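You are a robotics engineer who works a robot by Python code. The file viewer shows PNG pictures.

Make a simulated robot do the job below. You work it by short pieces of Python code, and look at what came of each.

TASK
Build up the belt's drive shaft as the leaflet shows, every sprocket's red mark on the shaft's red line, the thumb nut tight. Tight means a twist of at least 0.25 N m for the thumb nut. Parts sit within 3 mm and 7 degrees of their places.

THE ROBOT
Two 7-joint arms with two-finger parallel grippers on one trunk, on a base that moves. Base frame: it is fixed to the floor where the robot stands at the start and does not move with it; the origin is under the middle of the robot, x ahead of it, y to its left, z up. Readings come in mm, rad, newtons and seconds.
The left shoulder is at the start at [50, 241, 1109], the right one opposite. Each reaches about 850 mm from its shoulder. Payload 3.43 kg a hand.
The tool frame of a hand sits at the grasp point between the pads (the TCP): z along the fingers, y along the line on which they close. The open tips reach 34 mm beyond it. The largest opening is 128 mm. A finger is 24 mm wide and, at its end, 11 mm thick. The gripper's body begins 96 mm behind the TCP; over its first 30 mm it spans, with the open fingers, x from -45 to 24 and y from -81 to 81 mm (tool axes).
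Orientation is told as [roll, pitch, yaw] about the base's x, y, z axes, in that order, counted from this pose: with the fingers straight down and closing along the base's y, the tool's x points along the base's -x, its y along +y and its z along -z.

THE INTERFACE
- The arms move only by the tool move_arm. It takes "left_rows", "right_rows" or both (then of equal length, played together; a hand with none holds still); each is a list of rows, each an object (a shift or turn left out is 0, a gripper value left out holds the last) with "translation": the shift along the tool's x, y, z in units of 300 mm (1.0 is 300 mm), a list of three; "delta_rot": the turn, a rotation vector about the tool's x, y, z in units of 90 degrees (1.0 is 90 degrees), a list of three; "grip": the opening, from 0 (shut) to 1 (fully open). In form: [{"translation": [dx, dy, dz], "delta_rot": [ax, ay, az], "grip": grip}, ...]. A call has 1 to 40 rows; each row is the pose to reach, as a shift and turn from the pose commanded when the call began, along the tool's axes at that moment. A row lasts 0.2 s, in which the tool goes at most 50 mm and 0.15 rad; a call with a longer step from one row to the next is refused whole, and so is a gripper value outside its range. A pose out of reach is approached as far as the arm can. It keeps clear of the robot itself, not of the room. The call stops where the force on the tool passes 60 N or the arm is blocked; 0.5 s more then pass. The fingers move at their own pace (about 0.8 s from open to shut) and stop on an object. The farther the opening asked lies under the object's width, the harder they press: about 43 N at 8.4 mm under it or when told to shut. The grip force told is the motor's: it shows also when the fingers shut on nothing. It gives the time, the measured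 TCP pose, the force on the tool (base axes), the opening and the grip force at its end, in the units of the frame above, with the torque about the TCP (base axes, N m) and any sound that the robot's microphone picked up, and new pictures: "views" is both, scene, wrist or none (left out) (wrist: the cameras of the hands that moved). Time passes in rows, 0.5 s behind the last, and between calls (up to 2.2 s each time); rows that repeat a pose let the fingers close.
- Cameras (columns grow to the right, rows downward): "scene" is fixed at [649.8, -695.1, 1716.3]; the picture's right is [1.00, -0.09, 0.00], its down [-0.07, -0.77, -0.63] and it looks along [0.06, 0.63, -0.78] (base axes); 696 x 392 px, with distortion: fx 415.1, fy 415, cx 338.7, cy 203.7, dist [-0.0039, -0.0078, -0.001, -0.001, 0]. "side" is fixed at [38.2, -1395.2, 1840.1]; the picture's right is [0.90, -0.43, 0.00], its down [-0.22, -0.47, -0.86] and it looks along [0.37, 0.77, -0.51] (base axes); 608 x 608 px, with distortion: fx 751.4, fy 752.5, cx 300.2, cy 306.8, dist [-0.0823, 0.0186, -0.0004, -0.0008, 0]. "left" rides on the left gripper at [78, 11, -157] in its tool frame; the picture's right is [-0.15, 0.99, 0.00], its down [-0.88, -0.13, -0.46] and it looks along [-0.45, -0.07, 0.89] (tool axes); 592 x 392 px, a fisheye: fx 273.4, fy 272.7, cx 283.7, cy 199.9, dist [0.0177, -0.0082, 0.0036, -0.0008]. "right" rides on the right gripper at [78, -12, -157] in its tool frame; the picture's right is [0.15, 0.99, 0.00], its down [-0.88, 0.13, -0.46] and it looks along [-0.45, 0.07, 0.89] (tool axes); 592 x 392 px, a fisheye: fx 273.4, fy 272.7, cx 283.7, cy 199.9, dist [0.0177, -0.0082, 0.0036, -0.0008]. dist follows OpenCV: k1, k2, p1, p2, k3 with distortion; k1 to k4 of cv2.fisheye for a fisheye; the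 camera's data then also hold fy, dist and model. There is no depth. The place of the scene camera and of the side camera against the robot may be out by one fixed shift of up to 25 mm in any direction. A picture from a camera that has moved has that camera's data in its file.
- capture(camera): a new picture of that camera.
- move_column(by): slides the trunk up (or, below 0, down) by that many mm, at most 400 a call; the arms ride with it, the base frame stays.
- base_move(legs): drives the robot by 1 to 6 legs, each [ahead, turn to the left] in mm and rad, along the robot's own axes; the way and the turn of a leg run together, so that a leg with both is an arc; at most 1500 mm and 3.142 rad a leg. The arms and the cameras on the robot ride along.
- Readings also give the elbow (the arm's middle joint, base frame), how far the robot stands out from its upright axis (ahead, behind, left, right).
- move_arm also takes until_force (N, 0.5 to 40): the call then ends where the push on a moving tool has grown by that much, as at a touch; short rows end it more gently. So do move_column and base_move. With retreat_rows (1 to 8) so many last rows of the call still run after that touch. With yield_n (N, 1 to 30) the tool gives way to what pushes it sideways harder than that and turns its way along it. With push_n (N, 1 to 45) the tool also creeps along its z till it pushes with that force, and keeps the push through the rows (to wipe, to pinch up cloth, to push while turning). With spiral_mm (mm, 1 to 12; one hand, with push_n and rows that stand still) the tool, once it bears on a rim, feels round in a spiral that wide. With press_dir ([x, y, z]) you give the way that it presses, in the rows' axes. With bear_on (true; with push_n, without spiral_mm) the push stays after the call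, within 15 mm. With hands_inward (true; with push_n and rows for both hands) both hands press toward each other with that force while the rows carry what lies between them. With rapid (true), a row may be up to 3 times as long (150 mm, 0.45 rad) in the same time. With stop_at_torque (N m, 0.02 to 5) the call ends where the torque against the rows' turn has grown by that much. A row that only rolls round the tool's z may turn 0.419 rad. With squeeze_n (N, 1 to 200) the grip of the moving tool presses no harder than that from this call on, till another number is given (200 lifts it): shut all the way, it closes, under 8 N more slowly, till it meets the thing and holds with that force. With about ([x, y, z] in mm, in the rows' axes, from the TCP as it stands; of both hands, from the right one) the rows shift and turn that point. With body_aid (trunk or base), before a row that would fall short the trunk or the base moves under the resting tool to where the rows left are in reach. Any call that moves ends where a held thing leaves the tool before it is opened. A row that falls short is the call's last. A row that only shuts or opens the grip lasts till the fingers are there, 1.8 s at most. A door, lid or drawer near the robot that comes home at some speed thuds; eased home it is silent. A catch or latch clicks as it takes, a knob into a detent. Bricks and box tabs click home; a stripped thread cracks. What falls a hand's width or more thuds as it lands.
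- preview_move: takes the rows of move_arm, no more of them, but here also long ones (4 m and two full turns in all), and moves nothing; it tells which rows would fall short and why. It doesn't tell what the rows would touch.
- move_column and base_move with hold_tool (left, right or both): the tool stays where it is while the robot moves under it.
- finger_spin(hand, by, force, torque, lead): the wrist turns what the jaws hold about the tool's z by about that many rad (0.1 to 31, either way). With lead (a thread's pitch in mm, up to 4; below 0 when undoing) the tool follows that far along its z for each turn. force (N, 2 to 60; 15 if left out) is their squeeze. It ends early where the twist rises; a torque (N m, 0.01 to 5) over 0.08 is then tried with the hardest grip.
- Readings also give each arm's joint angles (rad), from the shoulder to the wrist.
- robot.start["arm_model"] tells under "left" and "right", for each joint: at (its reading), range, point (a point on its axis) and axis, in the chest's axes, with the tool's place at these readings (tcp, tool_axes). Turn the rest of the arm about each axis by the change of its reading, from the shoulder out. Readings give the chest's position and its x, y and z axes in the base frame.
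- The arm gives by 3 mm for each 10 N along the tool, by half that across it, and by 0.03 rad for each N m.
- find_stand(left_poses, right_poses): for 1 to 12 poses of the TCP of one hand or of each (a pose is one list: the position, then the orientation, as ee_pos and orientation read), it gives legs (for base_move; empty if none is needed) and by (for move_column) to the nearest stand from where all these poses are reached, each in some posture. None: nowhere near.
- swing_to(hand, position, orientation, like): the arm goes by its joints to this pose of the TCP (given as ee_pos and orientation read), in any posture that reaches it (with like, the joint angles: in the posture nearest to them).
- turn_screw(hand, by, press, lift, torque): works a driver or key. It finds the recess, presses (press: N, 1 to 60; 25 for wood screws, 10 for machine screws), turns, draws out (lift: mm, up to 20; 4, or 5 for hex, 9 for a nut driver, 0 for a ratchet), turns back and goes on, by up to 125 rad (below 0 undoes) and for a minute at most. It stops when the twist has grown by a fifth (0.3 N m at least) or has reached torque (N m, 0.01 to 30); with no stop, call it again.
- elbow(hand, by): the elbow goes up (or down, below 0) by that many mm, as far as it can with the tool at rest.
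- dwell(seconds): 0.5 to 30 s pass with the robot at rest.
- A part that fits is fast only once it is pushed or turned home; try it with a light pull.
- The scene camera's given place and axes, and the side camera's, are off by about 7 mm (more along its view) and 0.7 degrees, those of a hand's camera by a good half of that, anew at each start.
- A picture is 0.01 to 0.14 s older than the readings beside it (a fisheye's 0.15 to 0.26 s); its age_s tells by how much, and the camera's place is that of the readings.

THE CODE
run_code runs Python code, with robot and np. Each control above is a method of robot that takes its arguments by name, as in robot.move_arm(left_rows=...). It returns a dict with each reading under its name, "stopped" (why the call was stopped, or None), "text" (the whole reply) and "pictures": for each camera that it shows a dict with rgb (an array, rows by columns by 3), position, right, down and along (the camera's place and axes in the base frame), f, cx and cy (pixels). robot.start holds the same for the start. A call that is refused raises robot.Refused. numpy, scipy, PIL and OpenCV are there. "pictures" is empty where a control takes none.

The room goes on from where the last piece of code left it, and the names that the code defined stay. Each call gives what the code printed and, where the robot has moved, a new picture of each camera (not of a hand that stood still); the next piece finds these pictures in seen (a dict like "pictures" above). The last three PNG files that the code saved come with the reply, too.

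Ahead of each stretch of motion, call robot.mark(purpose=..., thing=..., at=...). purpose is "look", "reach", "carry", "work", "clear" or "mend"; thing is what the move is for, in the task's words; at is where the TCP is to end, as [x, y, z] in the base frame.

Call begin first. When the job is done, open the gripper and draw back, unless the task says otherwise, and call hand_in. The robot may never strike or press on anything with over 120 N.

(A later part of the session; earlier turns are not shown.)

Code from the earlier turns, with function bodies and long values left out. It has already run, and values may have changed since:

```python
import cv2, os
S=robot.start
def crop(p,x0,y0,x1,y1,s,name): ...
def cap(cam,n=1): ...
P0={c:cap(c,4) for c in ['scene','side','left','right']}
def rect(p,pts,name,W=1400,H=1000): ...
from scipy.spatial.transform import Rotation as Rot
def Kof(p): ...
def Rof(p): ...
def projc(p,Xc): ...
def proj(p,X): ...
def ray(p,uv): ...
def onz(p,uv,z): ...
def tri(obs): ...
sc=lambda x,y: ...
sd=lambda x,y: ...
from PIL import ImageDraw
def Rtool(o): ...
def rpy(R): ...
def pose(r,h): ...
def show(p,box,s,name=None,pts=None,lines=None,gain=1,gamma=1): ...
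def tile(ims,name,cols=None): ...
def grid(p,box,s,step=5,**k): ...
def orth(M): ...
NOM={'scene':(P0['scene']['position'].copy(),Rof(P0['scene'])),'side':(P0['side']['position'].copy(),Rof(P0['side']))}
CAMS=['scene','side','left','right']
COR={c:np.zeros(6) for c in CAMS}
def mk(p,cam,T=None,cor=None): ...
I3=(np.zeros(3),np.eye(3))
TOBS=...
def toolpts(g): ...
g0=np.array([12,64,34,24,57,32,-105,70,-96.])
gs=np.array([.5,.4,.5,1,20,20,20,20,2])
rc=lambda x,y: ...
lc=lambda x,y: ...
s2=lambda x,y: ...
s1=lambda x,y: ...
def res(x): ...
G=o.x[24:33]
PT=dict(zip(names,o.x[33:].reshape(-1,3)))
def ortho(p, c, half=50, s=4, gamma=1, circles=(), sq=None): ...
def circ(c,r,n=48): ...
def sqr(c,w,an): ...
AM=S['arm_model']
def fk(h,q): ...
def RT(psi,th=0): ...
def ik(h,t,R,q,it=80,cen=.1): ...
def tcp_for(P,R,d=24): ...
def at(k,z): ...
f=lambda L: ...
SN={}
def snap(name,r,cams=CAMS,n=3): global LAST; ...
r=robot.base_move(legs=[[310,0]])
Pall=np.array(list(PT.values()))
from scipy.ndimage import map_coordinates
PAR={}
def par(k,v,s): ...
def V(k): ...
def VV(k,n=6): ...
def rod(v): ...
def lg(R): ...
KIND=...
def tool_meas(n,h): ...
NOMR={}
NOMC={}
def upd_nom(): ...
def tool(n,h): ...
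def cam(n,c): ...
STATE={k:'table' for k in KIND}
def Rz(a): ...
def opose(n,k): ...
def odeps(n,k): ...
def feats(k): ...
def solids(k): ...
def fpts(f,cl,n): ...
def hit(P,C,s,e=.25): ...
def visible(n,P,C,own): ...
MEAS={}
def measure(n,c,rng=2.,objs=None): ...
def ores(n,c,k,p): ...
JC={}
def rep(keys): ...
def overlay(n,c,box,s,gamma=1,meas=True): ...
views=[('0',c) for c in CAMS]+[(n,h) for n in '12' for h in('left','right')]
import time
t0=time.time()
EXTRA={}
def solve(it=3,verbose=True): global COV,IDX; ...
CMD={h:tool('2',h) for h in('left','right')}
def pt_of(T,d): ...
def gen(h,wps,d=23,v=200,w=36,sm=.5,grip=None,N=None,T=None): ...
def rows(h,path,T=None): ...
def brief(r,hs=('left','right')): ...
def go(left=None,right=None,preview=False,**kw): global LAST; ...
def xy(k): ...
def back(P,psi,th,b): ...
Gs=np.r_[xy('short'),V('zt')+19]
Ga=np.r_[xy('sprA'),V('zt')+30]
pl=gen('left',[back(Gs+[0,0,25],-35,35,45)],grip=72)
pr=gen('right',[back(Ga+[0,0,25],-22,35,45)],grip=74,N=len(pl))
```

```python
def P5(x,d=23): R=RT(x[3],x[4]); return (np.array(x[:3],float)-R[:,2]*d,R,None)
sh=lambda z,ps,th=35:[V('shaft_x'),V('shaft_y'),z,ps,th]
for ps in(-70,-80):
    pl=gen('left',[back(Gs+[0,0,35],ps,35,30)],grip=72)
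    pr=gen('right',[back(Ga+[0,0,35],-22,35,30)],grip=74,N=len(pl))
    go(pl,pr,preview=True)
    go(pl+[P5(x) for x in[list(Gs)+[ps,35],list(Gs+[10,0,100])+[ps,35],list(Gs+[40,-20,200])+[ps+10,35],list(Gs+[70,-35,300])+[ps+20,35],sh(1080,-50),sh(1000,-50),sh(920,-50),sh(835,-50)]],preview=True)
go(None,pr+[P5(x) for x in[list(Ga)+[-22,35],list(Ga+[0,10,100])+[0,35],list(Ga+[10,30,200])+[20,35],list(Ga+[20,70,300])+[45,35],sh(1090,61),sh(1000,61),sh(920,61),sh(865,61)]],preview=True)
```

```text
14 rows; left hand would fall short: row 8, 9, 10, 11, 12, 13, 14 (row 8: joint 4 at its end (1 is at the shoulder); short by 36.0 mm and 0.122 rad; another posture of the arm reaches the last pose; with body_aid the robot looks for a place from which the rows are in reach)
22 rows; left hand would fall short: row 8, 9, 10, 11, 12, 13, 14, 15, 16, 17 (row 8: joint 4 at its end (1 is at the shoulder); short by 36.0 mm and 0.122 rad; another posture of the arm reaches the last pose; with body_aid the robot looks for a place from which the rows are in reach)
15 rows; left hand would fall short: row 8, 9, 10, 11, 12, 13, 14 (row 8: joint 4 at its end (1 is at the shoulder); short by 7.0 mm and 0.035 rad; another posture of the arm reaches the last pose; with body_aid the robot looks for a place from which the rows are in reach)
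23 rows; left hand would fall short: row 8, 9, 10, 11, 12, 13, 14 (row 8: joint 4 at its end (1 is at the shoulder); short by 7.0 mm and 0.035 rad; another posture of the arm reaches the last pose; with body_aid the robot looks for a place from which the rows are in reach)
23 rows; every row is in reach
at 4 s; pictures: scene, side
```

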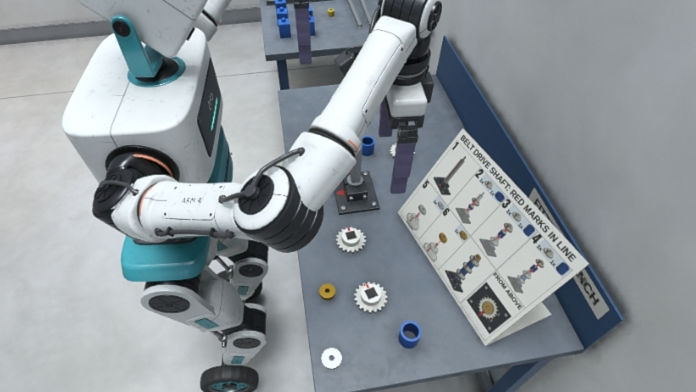

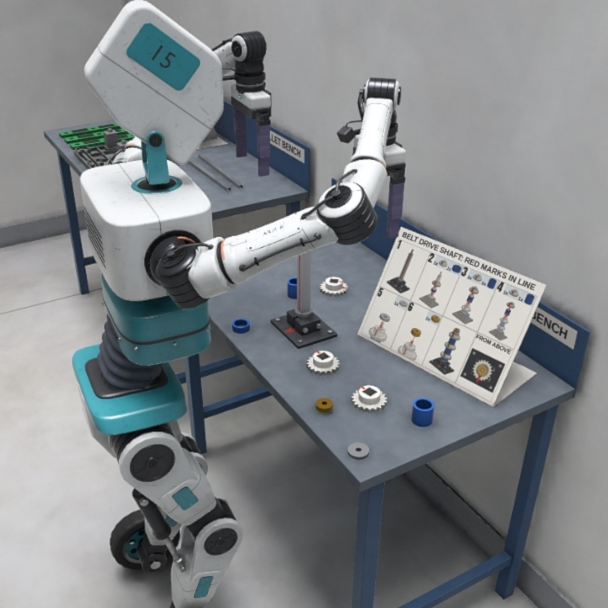

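```python
q=np.array(AM['left']['at'])
for a in(2.513,2.4,2.3,.5,.035):
    q[3]=a; _,_,pts,_=fk('left',q); print(a,np.linalg.norm(pts[5]-pts[1]))
def wd(h,path):
    s=np.array(LAST['chest position'])+[50,241 if h=='left' else -241,0]
    return np.array([np.linalg.norm(t-236*R[:,2]-s) for t,R,g in path]).round()
def hand_cloud(w):
    L=[]
    def bx(a,b): L.append(np.stack(np.meshgrid(*[np.linspace(a[i],b[i],max(2,int((b[i]-a[i])/8)+1)) for i in range(3)]),-1).reshape(-1,3))
    bx([-12,w/2,-96],[12,w/2+14,34]);bx([-12,-w/2-14,-96],[12,-w/2,34]);bx([-49,-81,-170],[32,81,-96]);bx([50,-35,-195],[110,35,-135]);bx([-45,-45,-280],[45,45,-170])
    return np.vstack(L)
def clr(path,w=74):
    C=hand_cloud(w);o=[]
    for t,R,g in path:
        X=t+C@R.T; o.append(np.hypot(np.linalg.norm(X[:,:2]-xy('shaft'),axis=1),np.maximum(0,X[:,2]-V('zt')-V('t_h'))).min())
    return np.array(o).round()
for ps in(-90,-100):
    pl=gen('left',[[635,205,1040,ps*.62,14],back(Gs+[0,0,35],ps,35,30)],grip=72)
    p2=pl+[P5(x) for x in[list(Gs)+[ps,35],list(Gs+[20,0,100])+[ps+5,35],list(Gs+[50,-10,200])+[ps+15,35],list(Gs+[80,-25,300])+[ps+25,35],sh(1080,-55),sh(1000,-55),sh(920,-55),sh(835,-55)]]
    print(wd('left',p2),clr(p2))
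    go(p2,preview=True)
```

```text
2.513 226.84109844219958
2.4 258.5129155669843
2.3 285.86202204728255
0.5 601.0062146230165
0.035 610.6772028266805
[421. 408. 387. 364. 342. 321. 302. 286. 272. 258. 246. 242. 249. 266. 289. 307. 314. 339. 298. 280. 297. 337. 322. 325. 350.] [203. 194. 181. 168. 159. 149. 139. 133. 130. 129. 126. 124. 123. 122. 122. 123. 123. 113.  98.  76.  64.  42.  37.  28.  28.]
25 rows; every row is in reach
[421. 409. 389. 368. 348. 329. 311. 295. 283. 272. 262. 255. 257. 268. 288. 312. 330. 337. 358. 321. 306. 321. 337. 322. 325. 350.] [203. 195. 183. 171. 162. 151. 141. 133. 128. 125. 122. 120. 118. 116. 116. 117. 118. 118. 108.  95.  69.  57.  42.  37.  28.  28.]
26 rows; every row is in reach
at 4 s; pictures: scene, side
```

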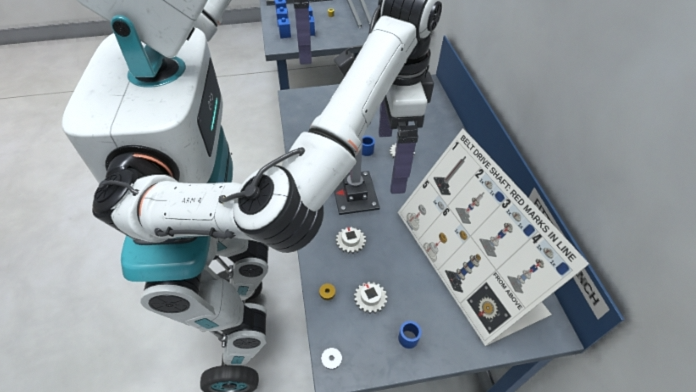

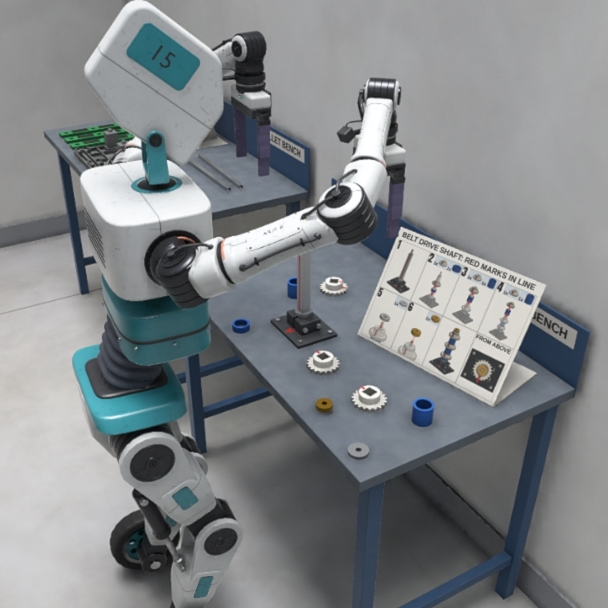

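```python
Gb=np.r_[xy('sprB'),V('zt')+30]
pl=gen('left',[[635,205,1040,-56,14],back(Gs+[0,0,35],-90,35,30)],grip=72)
pr=gen('right',[back(Gb+[0,0,35],-16,35,30)],grip=74,N=len(pl))
p2=pr+[P5(x) for x in[list(Gb)+[-16,35],list(Gb+[0,50,100])+[0,35],list(Gb+[0,130,200])+[20,35],list(Gb+[0,230,300])+[45,35],sh(1090,60),sh(1000,60),sh(920,60),sh(865,60)]]
print(wd('right',p2),clr(p2))
t1=robot.preview_move(right_rows=rows('right',p2))['text']; t2=robot.preview_move(left_rows=rows('left',pl),right_rows=rows('right',pr))['text']; print(t1,t2)
def look(n,r,cams=('left','right'),rngs=(3,2,1.5),objs=None):
    snap(n,r); SN[n]['st']=dict(STATE); SN[n]['cmd']=dict(CMD); upd_nom()
    for rng in rngs:
        for c in cams: measure(n,c,rng,objs)
        solve(verbose=rng==rngs[-1])
if 'every row' in t1 and 'every row' in t2:
    robot.mark(purpose='reach',thing='short spacer',at=list(P5(list(Gs)+[-90,35])[0]))
    r=go(pl,pr)
    look('3',r)
    rep([k for k in PAR if not k.startswith('T_')]); print(VV('T_3_left'),VV('T_3_right'))
    overlay('3','left',(0,0,592,320),2.5).save('a.png'); overlay('3','right',(0,0,592,320),2.5).save('b.png')
```

```text
[502. 492. 475. 451. 426. 402. 379. 357. 337. 319. 305. 294. 287. 285. 285. 287. 288. 331. 283. 285. 352. 419. 404. 407. 418.] [274. 270. 265. 260. 256. 256. 258. 248. 242. 239. 239. 241. 244. 247. 249. 250. 250. 250. 216. 162.  82.  48.  37.  28.  28.]
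every row is in reach every row is in reach
t 7.8 stopped: None chest [306.1, 0.3, 1191.2] ["left joints allow a turn about the tool's z of: [1.92, -4.014]", "right joints allow a turn about the tool's z of: [4.712, -2.094]"]
  left tcp [613.9 221.6 854.1] psi,th [-89.93  34.95] meas-cmd [ 1.4  1.3 -0.2] [ 0.9 -4.9  1.2] F [-0.3, 0.5, -0.2] M [-0.02, 0.0, 0.0] w 71.9 0.1 q [1.271, 1.436, -1.787, 2.189, 1.794, -0.794, -1.075]
  right tcp [ 736.2 -219.1  866.8] psi,th [-16.24  35.07] meas-cmd [-0.5  0.9  1.5] [-5.   0.3 -4.2] F [-1.2, 0.7, -0.2] M [0.0, 0.01, 0.0] w 74.5 0.1 q [1.513, 0.841, -2.035, 2.29, -2.548, 1.422, -1.182]
n 3425 median|r| 0.125
cam_scene0 4.64(1.68); cam_scene1 11.07(1.24); cam_scene2 -15.12(1.88); cam_scene3 0.99(1.55); cam_scene4 4.06(1.54); cam_scene5 11.94(0.97); cam_side0 -1.01(2.56); cam_side1 -6.11(1.65); cam_side2 -10.49(2.76); cam_side3 2.22(1.08); cam_side4 -3.45(1.39); cam_side5 5.09(1.06); cam_left0 -3.56(0.28); cam_left1 -2.41(0.16); cam_left2 8.19(0.56); cam_left3 4.69(0.66); cam_left4 -7.33(0.73); cam_left5 -3.68(0.84); cam_right0 7.12(0.32); cam_right1 7.15(0.14); cam_right2 -2.81(0.58); cam_right3 -5.81(0.65); cam_right4 -5.80(0.82); cam_right5 -1.15(0.83); zt 758.62(0.55); sp_ro 23.44(0.07); sp_ri 17.97(0.09); h_short 18.26(0.25); h_longL 45.16(0.37); h_longR 45.11(0.55); s_rh 24.82(0.08); s_h 29.85(0.23); s_hd 10.92(0.27); s_w 25.65(0.18); w_ro 22.36(0.11); w_ri 6.39(0.15); w_h 8.30(0.25); n_ro 19.48(0.09); n_ri 6.23(0.11); n_h 17.03(0.30); pl_x 59.48(0.22); pl_y 75.29(0.24); pl_h 9.76(0.30); c_r 22.90(0.22); c_h 60.04(0.33); q_w 25.04(0.22); q_h 252.98(0.60); q_t 21.23(0.48); t_r 5.70(0.21); t_h 286.69(0.58); t_t 4.63(0.24); short_x 610.90(0.37); short_y 189.78(0.36); short_a 0.00(10.00); longL_x 817.48(0.47); longL_y 292.89(0.47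); longL_a 0.00(10.00); longR_x 838.66(0.50); longR_y -334.66(0.47); longR_a 0.00(10.00); sprA_x 731.68(0.37); sprA_y -54.97(0.33); sprA_a 101.71(1.02); sprB_x 764.03(0.43); sprB_y -227.76(0.37); sprB_a 109.07(1.05); sprC_x 930.49(0.52); sprC_y 273.20(0.57); sprC_a -37.24(2.05); wash_x 658.69(0.47); wash_y -367.40(0.48); wash_a 0.00(10.00); nut_x 659.10(0.40); nut_y -206.13(0.34); nut_a 0.00(10.00); shaft_x 760.10(0.35); shaft_y 117.17(0.34); shaft_a 4.94(0.29); bias_scene 0.45(0.10); bias_side 0.61(0.10); bias_left 0.58(0.08); bias_right 0.50(0.08); g0 11.58(0.14); g1 64.74(0.22); g2 34.13(0.47); g3 23.43(0.69); g4 53.37(0.68); g5 29.31(0.38); g6 -104.86(0.77); g7 63.79(0.81); g8 -96.96(0.84)
[ 0.74   0.341 -0.016 -0.259 -0.162  0.017] [ 0.523 -0.292  0.128  0.613 -0.638  0.087]
at 8 s; pictures: scene, right, left, side, a.png, b.png
```

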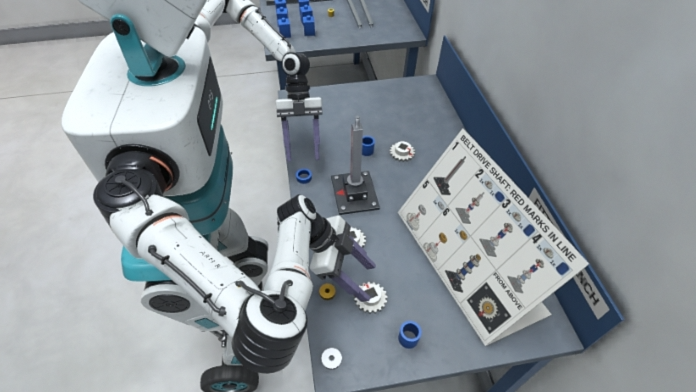

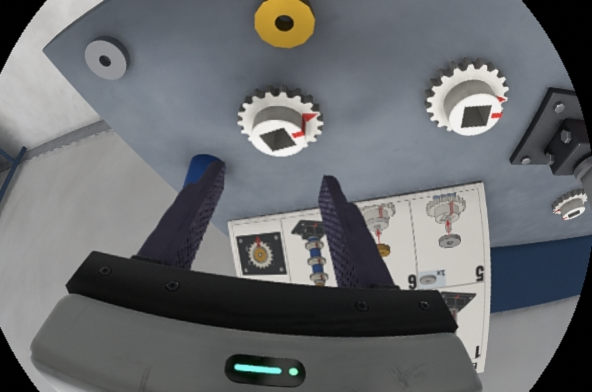

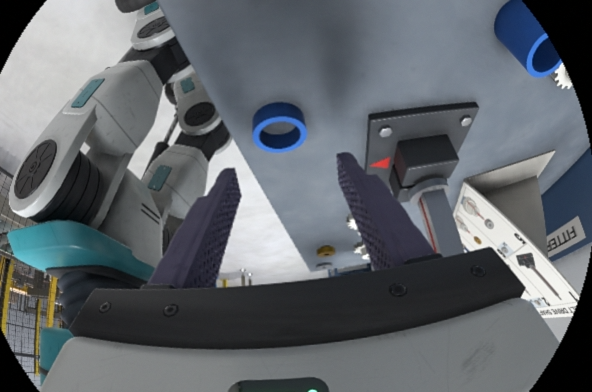

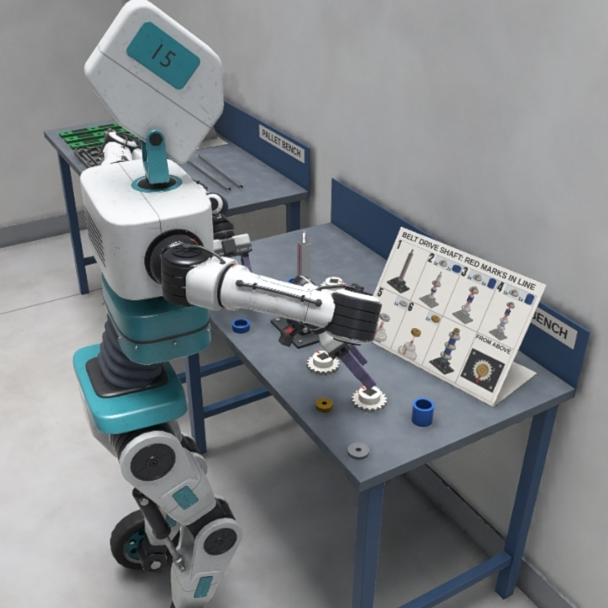

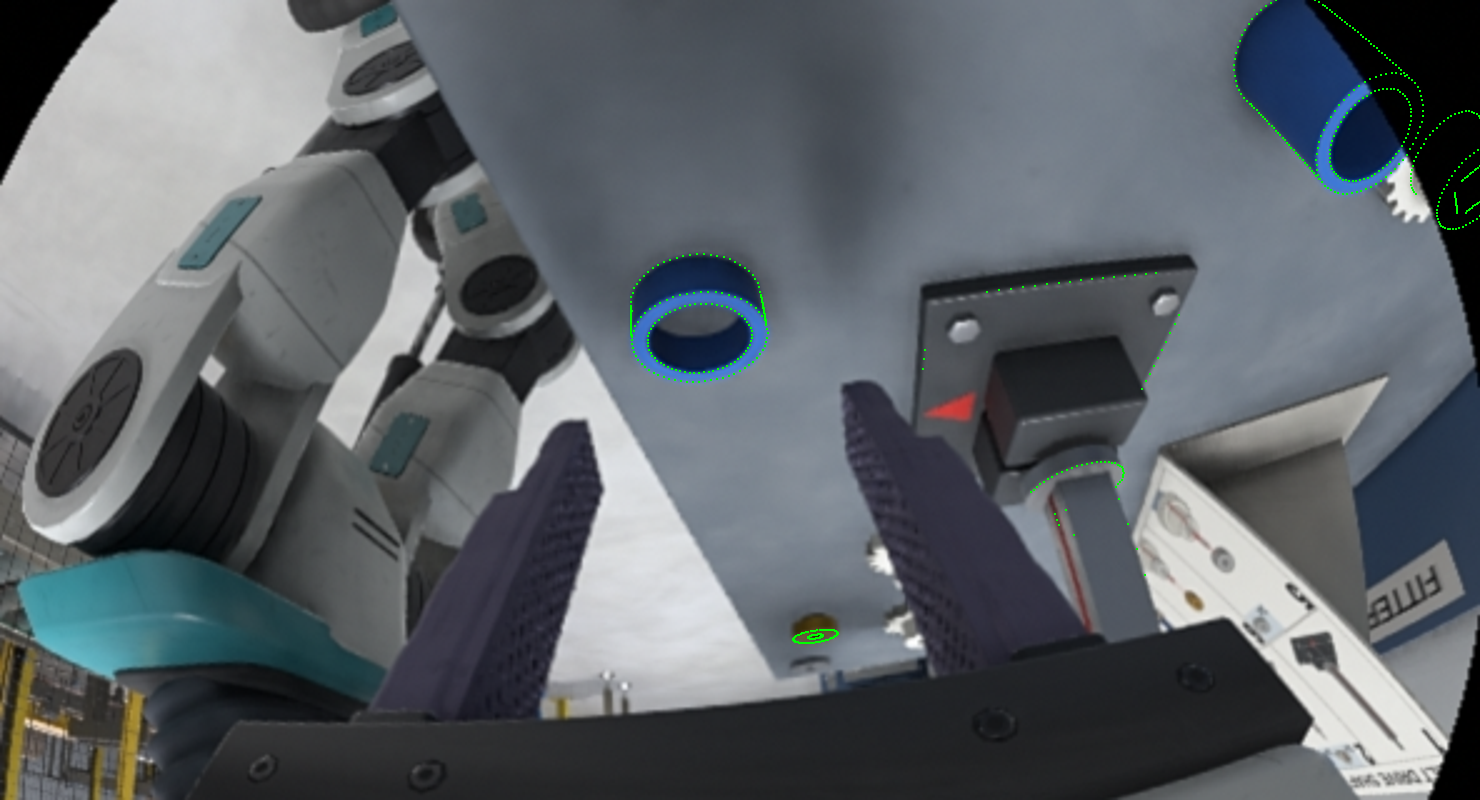

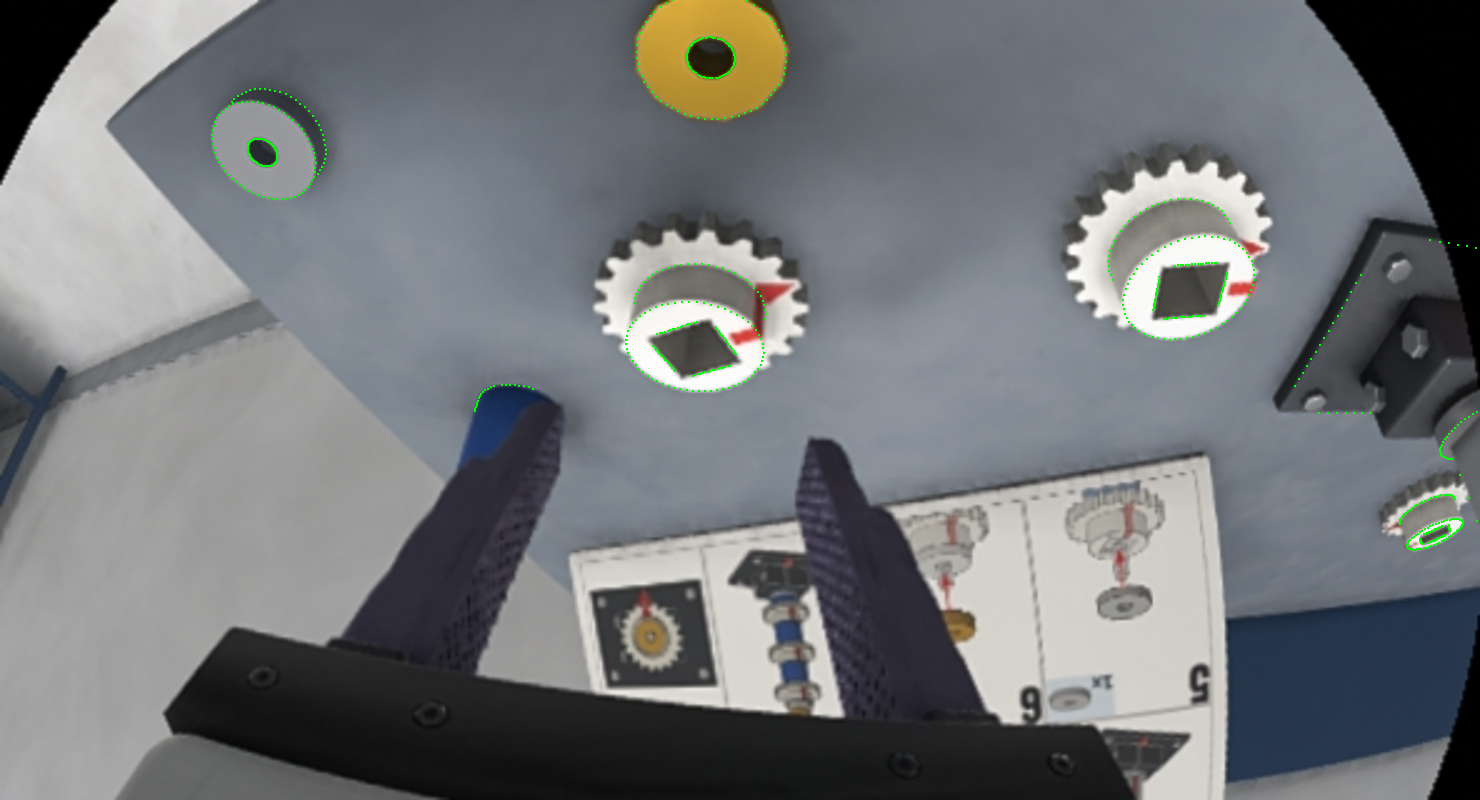

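```python
def off(n,h):
    t,R=tool(n,h); c=SN[n]['cmd'][h]; return t-c[0],lg(R@c[1].T)*1000
print(off('3','left'),off('3','right'))
Gs=np.r_[xy('short'),V('zt')+19.5]
pl=gen('left',[list(Gs-[1.2,.5,0])+[-90,35]],v=110)
pl+=[(pl[-1][0],pl[-1][1],None),(pl[-1][0],pl[-1][1],30)]
r=go(pl)
def grab(n,r,h,k,prev=None):
    st=STATE[k]; snap(n,r); SN[n]['st']=dict(STATE); upd_nom()
    to,Ro=opose(n,k); t,R=tool(n,h); t0=(to-t)@R; t0[1]=0; key=f'H_{k}_{n}_'
    for i in range(6): par(f'{key}{i}',0,[1.5,.4,1.5,60,15,60][i] if KIND[k]=='spr' else [1.5,.4,1.5,8,15,8][i])
    STATE[k]=('held',h,key,t0,R.T@Ro)
    # the part's axis lies flat between the pads
    EXTRA[key]=([f'{key}{i}' for i in(3,4,5)],lambda Rr=R.T@Ro,key=key:(rod(VV(key)[3:]/1000)@Rr)[1,2]/.004)
    look(n,r,(h,))
    held(n,k)
def held(n,k):
    to,Ro=opose(n,k); st=SN[n]['st'][k]
    print(k,'bottom',to.round(2),'rel shaft',(to[:2]-xy('shaft')).round(2),'above table %.1f'%(to[2]-V('zt')),'axis',(Ro[:2,2]*1000).round(1),'yaw %.2f'%(np.degrees(np.arctan2(Ro[1,0],Ro[0,0]))%360),'target %.2f'%(V('shaft_a')+180))
    if st[0]=='held': print('  in hand',(st[3]+VV(st[2])[:3]).round(2),VV(st[2]).round(2),'actual-cmd',[a.round(1) for a in off(n,st[1])])
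grab('4',r,'left','short')
overlay('4','left',(200,100,380,250),6).save('a.png')
```

```text
(array([ 1.652,  1.224, -0.361]), array([ 0.27 , -4.542,  0.921])) (array([0.365, 0.295, 1.059]), array([-4.874, -0.43 , -3.838]))
t 10.4 stopped: None chest [306.1, 0.4, 1191.2] ['left_mean force: [0.11, 0.23, 0.12]', 'right_mean force: [-0.1, 0.03, -0.21]', "left joints allow a turn about the tool's z of: [1.92, -4.014]"]
  left tcp [610.1 203.6 797.1] psi,th [-90.    34.89] meas-cmd [0.4 1.1 0.1] [ 1.9 -1.6 -0.1] F [-0.7, 0.5, 0.6] M [0.04, 0.03, 0.01] w 45.7 43.4 q [1.147, 1.307, -1.843, 2.103, 1.686, -0.639, -1.047]
n 3523 median|r| 0.124
short bottom [610.27 189.91 758.62] rel shaft [-149.74   72.69] above table -0.1 axis [-0.9  2.2] yaw 0.00 target 184.92
  in hand [10.28 -0.07 38.72] [ 0.05 -0.07 -0.27 -0.88 -2.19  0.61] actual-cmd [array([ 0.6,  1.2, -0.7]), array([ 1.7, -1. , -0.2])]
at 10 s; pictures: scene, left, side, a.png
```

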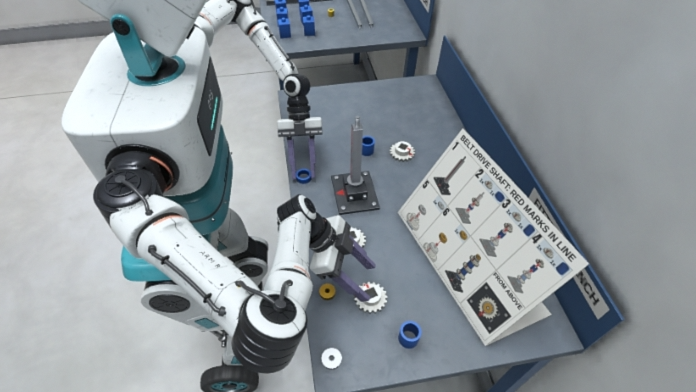

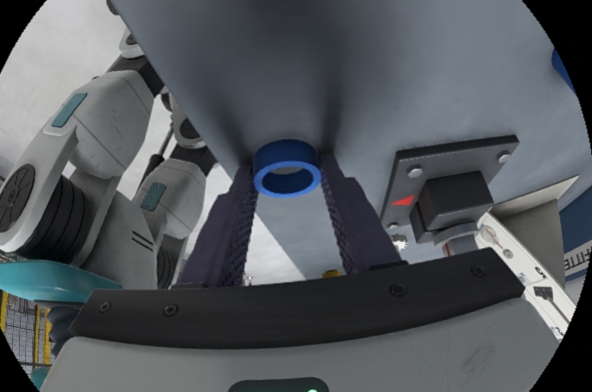

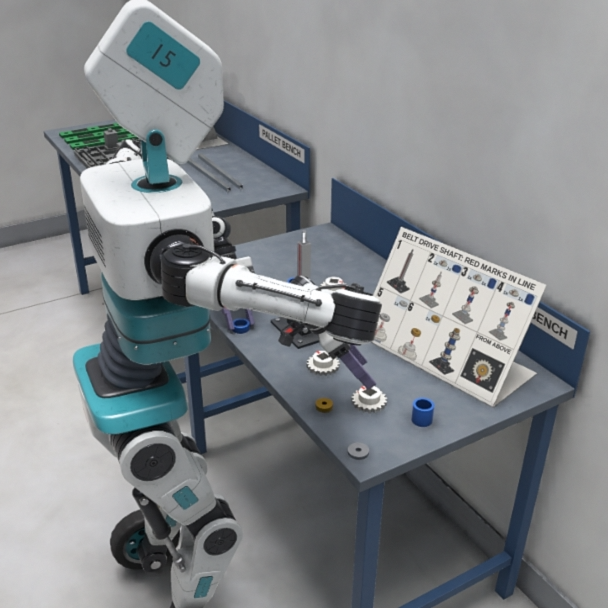

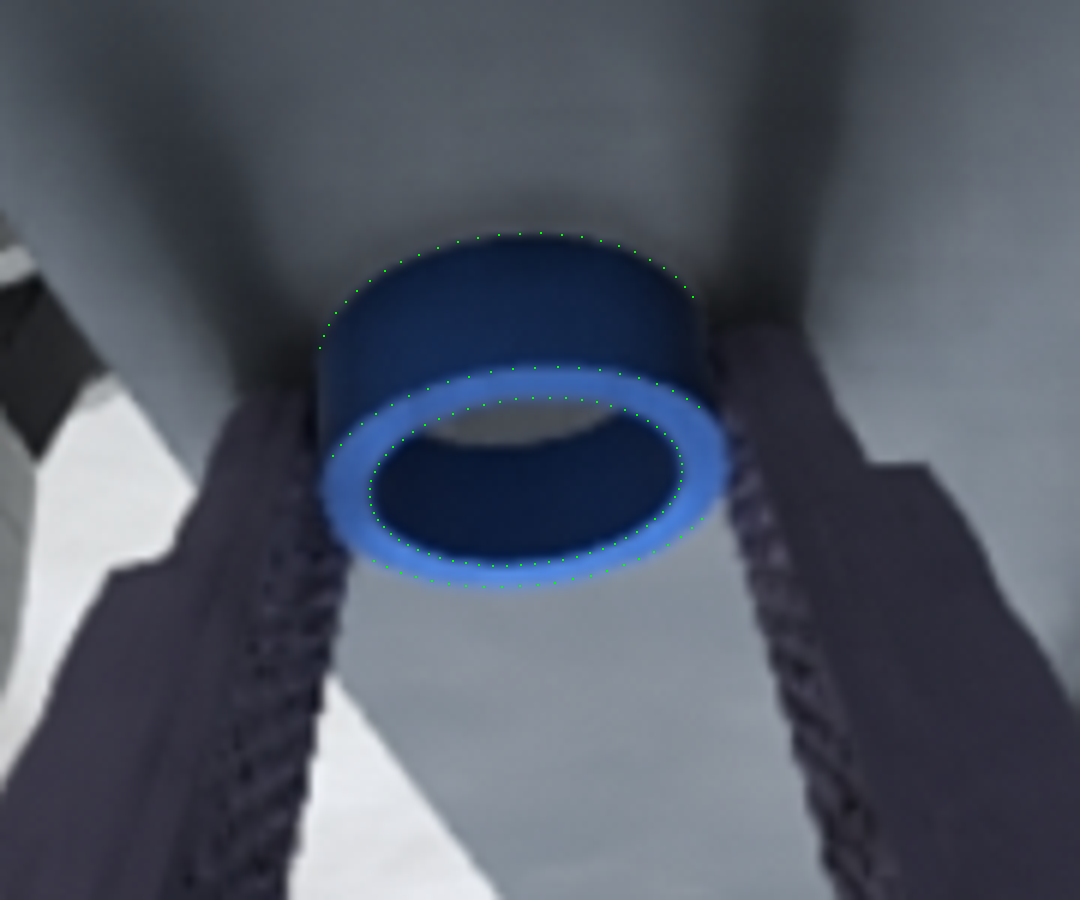

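```python
def inhand(k):
    _,h,key,t0,Rr=STATE[k]; d=VV(key); return t0+d[:3],rod(d[3:]/1000)@Rr
def aim(k,zb,psi,th,d=23,dxy=(0,0)):
    R=RT(psi,th); t=np.r_[xy('shaft')+dxy,V('zt')+zb]-R@inhand(k)[0]; return list(t+R[:,2]*d)+[psi,th]
def trace(k,path):
    a=np.array([t+R@inhand(k)[0] for t,R,g in path]); return [(int(np.linalg.norm(p[:2]-xy('shaft'))),int(p[2]-V('zt')-V('t_h'))) for p in a]
pl=gen('left',[list(Gs+[12,0,70])+[-88,35],aim('short',312,-62,35,dxy=(-45,25)),aim('short',312,-55,35),aim('short',262,-55,35,dxy=(-.7,-.8))],v=[180,220,110,90])
print(trace('short',pl),wd('left',pl),clr(pl,46))
t1=robot.preview_move(left_rows=rows('left',pl))['text'];print(t1)
if 'every row' in t1:
    robot.mark(purpose='carry',thing='short spacer',at=list(P5(aim('short',60,-55,35))[0]))
    r=go(pl); look('5',r,('left',)); held('5','short'); rep(['shaft_x','shaft_y','shaft_a','zt','q_w','q_h','q_t','t_r','t_h']); print(VV('T_5_left'))
    overlay('5','left',(200,0,380,220),5).save('a.png')
    tile([overlay('5','scene',(320,90,400,170),8),overlay('5','side',(265,200,345,280),8)],'b.png')
```

```text
[(165, -278), (161, -258), (154, -226), (142, -188), (126, -149), (109, -110), (92, -71), (75, -31), (58, 1), (39, 20), (19, 24), (5, 18), (0, 5), (0, -10), (0, -21), (1, -24)] [334. 325. 311. 298. 288. 283. 284. 291. 303. 316. 326. 331. 331. 326. 324. 323.] [121. 120. 115. 103.  88.  73.  58.  44.  37.  41.  37.  31.  24.  22.  22.  22.]
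every row is in reach
t 13.9 stopped: None chest [305.7, -0.2, 1189.0] ["left joints allow a turn about the tool's z of: [3.142, -2.793]"]
  left tcp [ 752.8  128.2 1057.5] psi,th [-55.3   34.95] meas-cmd [ 1.3  0.4 -0.8] [-0.2  1.8 -5.2] F [0.2, -0.1, 0.4] M [-0.04, 0.02, -0.02] w 44.3 42.7 q [1.758, 1.035, -1.559, 2.145, 1.644, -1.061, 0.176]
n 3930 median|r| 0.128
short bottom [ 760.51  116.21 1020.99] rel shaft [ 0.46 -1.02] above table 262.6 axis [1.8 0.1] yaw 34.78 target 184.88
  in hand [10.4  -0.07 38.84] [ 0.17 -0.07 -0.15 -0.97  2.03  0.67] actual-cmd [array([ 1.3, -0.2,  0.4]), array([-0.4,  1.6, -4.2])]
shaft_x 760.05(0.28); shaft_y 117.24(0.31); shaft_a 4.88(0.22); zt 758.41(0.46); q_w 24.96(0.13); q_h 252.75(0.58); q_t 21.23(0.48); t_r 5.71(0.21); t_h 285.96(0.42)
[ 0.305 -0.422  0.932 -0.607 -0.29  -0.202]
at 14 s; pictures: scene, left, side, a.png, b.png
```

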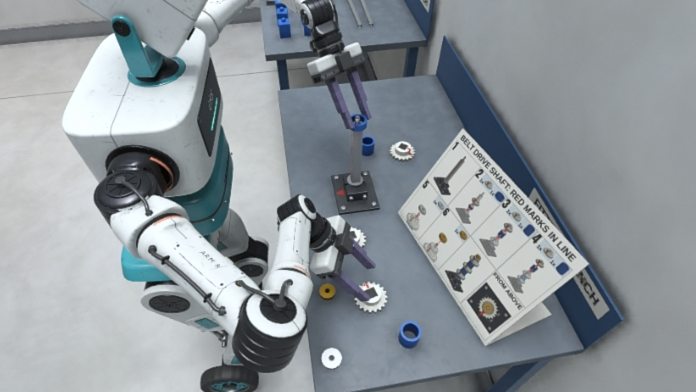

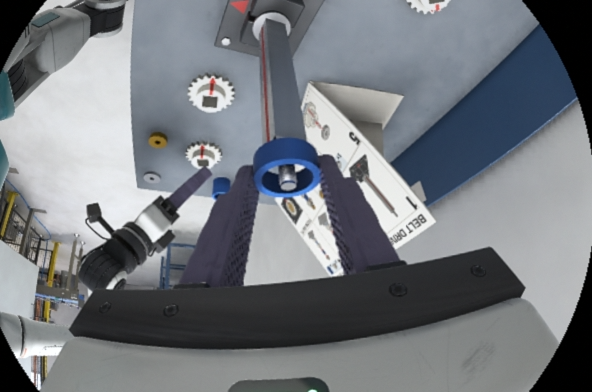

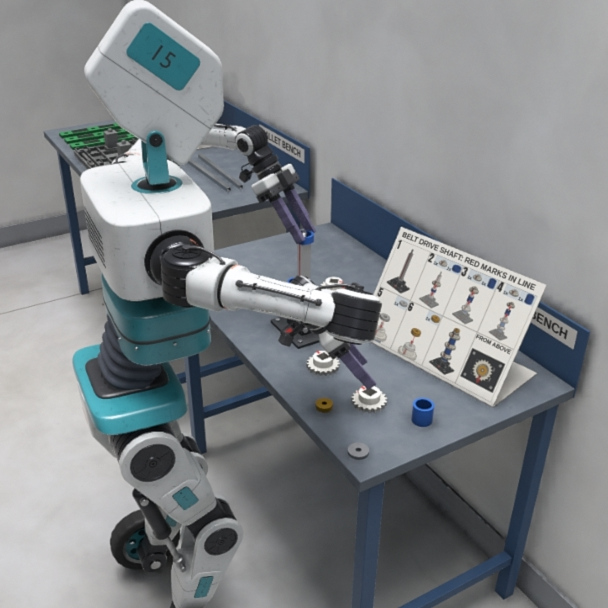

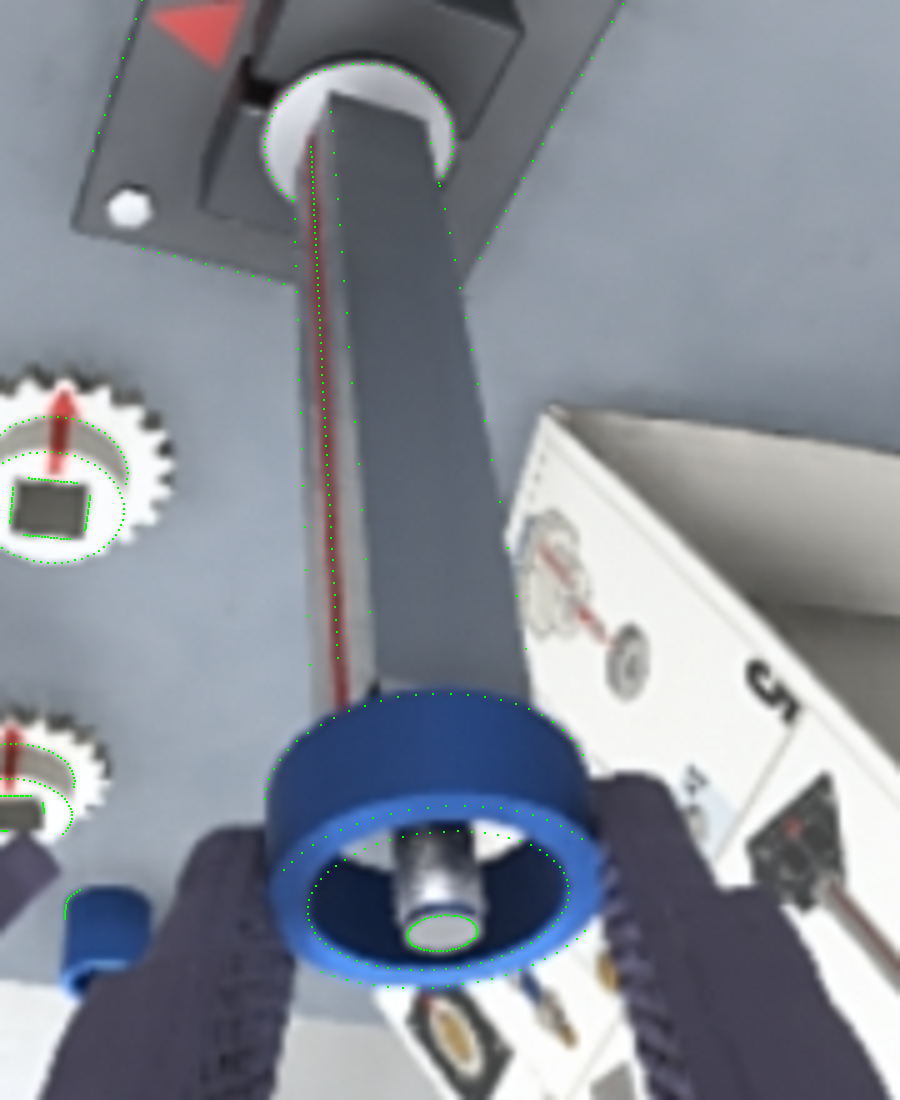

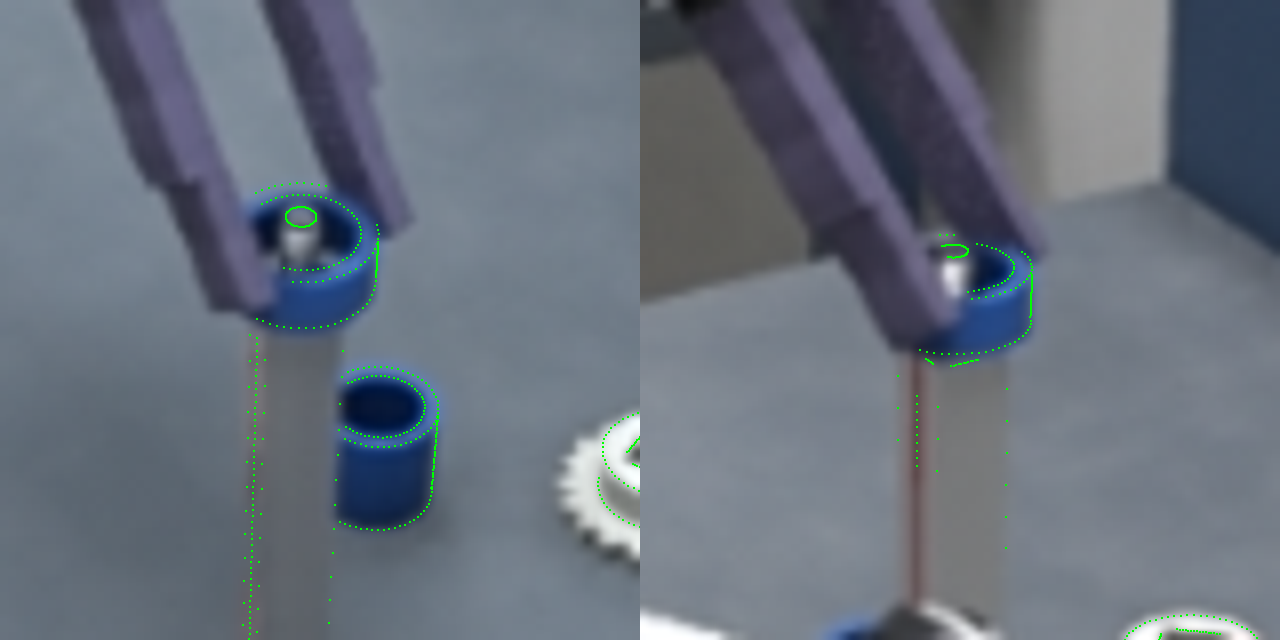

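```python
def refit(n,k,cams=None,rngs=(2.5,2,1.5,1.2),tilt=60):
    h=STATE[k][1]; t0,Rr=inhand(k); key=f'H_{k}_{n}r_'
    for i in range(6): par(f'{key}{i}',0,[1.5,.4,1.5,60,tilt,60][i])
    STATE[k]=('held',h,key,t0,Rr); SN[n]['st'][k]=STATE[k]
    EXTRA[key]=([f'{key}{i}' for i in(3,4,5)],lambda Rr=Rr,key=key:(rod(VV(key)[3:]/1000)@Rr)[1,2]/.006)
    for rng in rngs:
        for c in cams or (h,): measure(n,c,rng,None if c==h else [k,'shaft'])
        solve(verbose=False)
    held(n,k); rep([f'{key}{i}' for i in range(6)])
refit('5','short',('left','scene','side'))
held('4','short')
tile([overlay(n,'left',(240,120,340,210),7) for n in '45'],'a.png')
tile([overlay('5','scene',(320,90,400,170),8),overlay('5','side',(265,200,345,280),8)],'b.png')
```

```text
short bottom [ 761.03  115.38 1019.75] rel shaft [ 0.93 -1.87] above table 261.2 axis [-24.4  34.8] yaw 34.77 target 184.90
  in hand [10.26 -0.12 40.16] [ -0.14  -0.04   1.32  -1.42 -43.09   1.01] actual-cmd [array([ 1.4, -0.3,  0.2]), array([-0.7,  1.4, -4.2])]
H_short_5r_0 -0.14(0.29); H_short_5r_1 -0.04(0.15); H_short_5r_2 1.32(0.55); H_short_5r_3 -1.42(33.59); H_short_5r_4 -43.09(5.75); H_short_5r_5 1.01(49.93)
short bottom [610.33 189.77 758.39] rel shaft [-149.77   72.53] above table -0.1 axis [-0.9  2.5] yaw 359.99 target 184.90
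  in hand [10.19 -0.08 38.93] [-0.05 -0.08 -0.06 -0.87 -2.52  0.61] actual-cmd [array([ 0.7,  1.2, -0.8]), array([ 1.6, -0.9, -0.4])]
at 14 s; pictures: a.png, b.png
```

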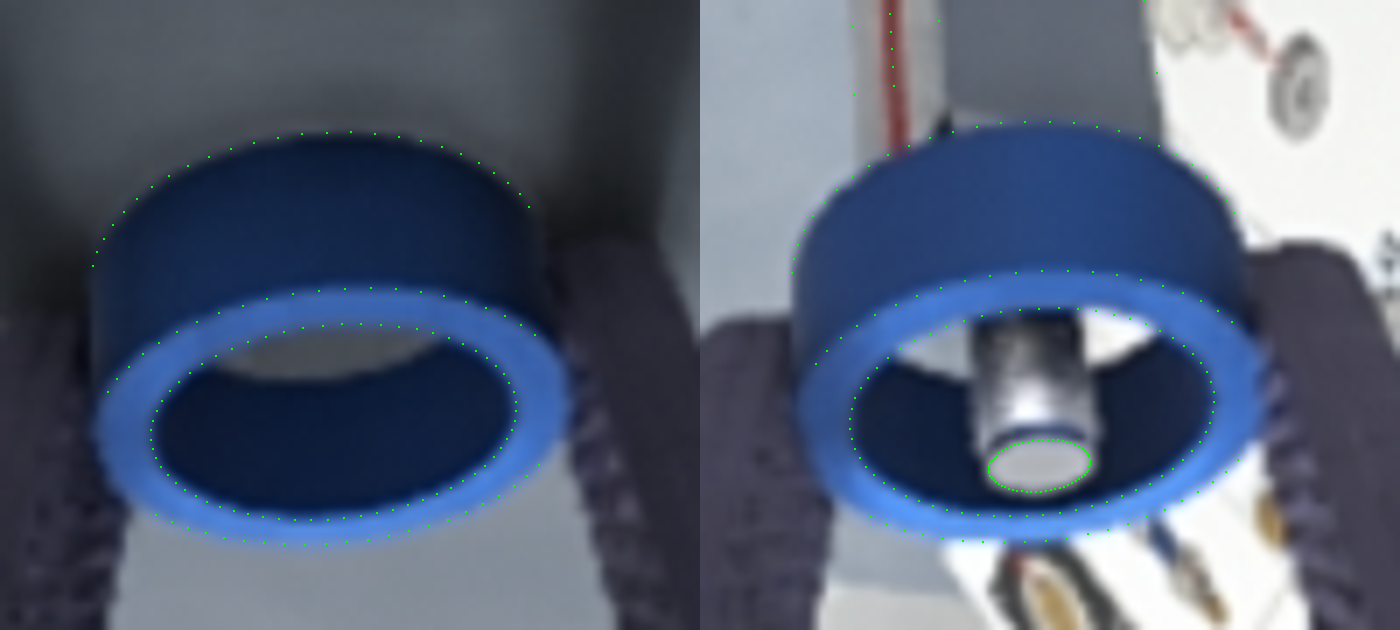

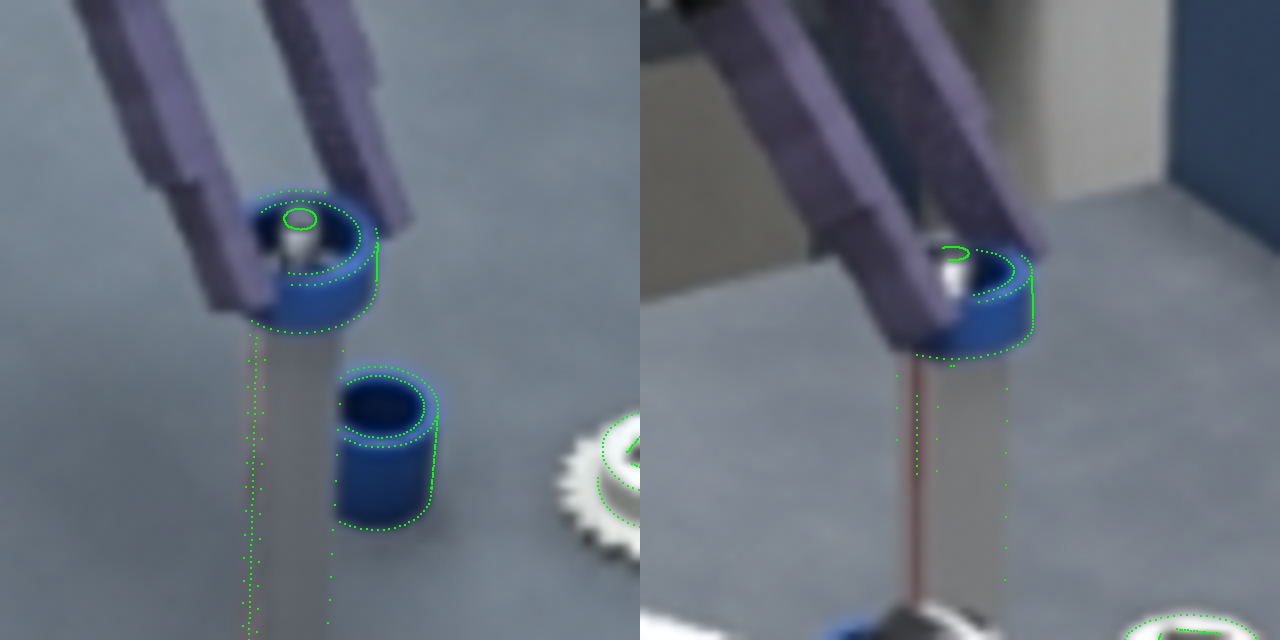

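```python
def slide(k,zs,psi,th,dxy,d=23): return [P5(aim(k,z,psi,th,d,dxy),d) for z in zs]
zs=[260,257,254,250]+list(np.linspace(245,66,32))+[63,61,59.5,58.5]
pl=slide('short',zs,-55,33.2,(-1.3,-.2))
print(clr(pl,45))
r=go(pl,until_force=9)
look('6',r,('left',),objs=[k for k in KIND if k!='short']); refit('6','short')
overlay('6','left',(200,80,380,290),5).save('a.png')
```

```text
[21. 21. 21. 21. 21. 21. 21. 21. 21. 21. 21. 21. 21. 21. 21. 21. 21. 21. 21. 21. 21. 21. 21. 21. 21. 21. 21. 21. 21. 21. 21. 21. 21. 21. 21. 21. 21.
 21. 21. 21.]
t 23.0 stopped: None chest [305.5, -0.2, 1189.0] ["left joints allow a turn about the tool's z of: [3.84, -2.967]"]
  left tcp [751.6 126.6 858.8] psi,th [-55.26  33.23] meas-cmd [ 0.4 -1.5  2.6] [ 0.  -1.  -4.5] F [1.4, 0.0, 3.4] M [0.01, 0.01, 0.01] w 44.3 43.1 q [1.37, 0.97, -1.798, 2.061, 1.124, -0.716, 0.267]
n 4364 median|r| 0.128
short bottom [759.08 116.84 818.35] rel shaft [-0.91 -0.23] above table 59.5 axis [-3.1  2.8] yaw 34.76 target 184.82
  in hand [10.54 -0.12 40.07] [ 0.25 -0.02  0.    1.26  7.88 -0.81] actual-cmd [array([ 0.5, -0.4,  1.4]), array([-0. , -0.8, -4.3])]
H_short_6r_0 0.25(0.74); H_short_6r_1 -0.02(0.23); H_short_6r_2 0.00(1.23); H_short_6r_3 1.26(32.79); H_short_6r_4 7.88(24.73); H_short_6r_5 -0.81(50.53)
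at 23 s; pictures: scene, left, side, a.png
```

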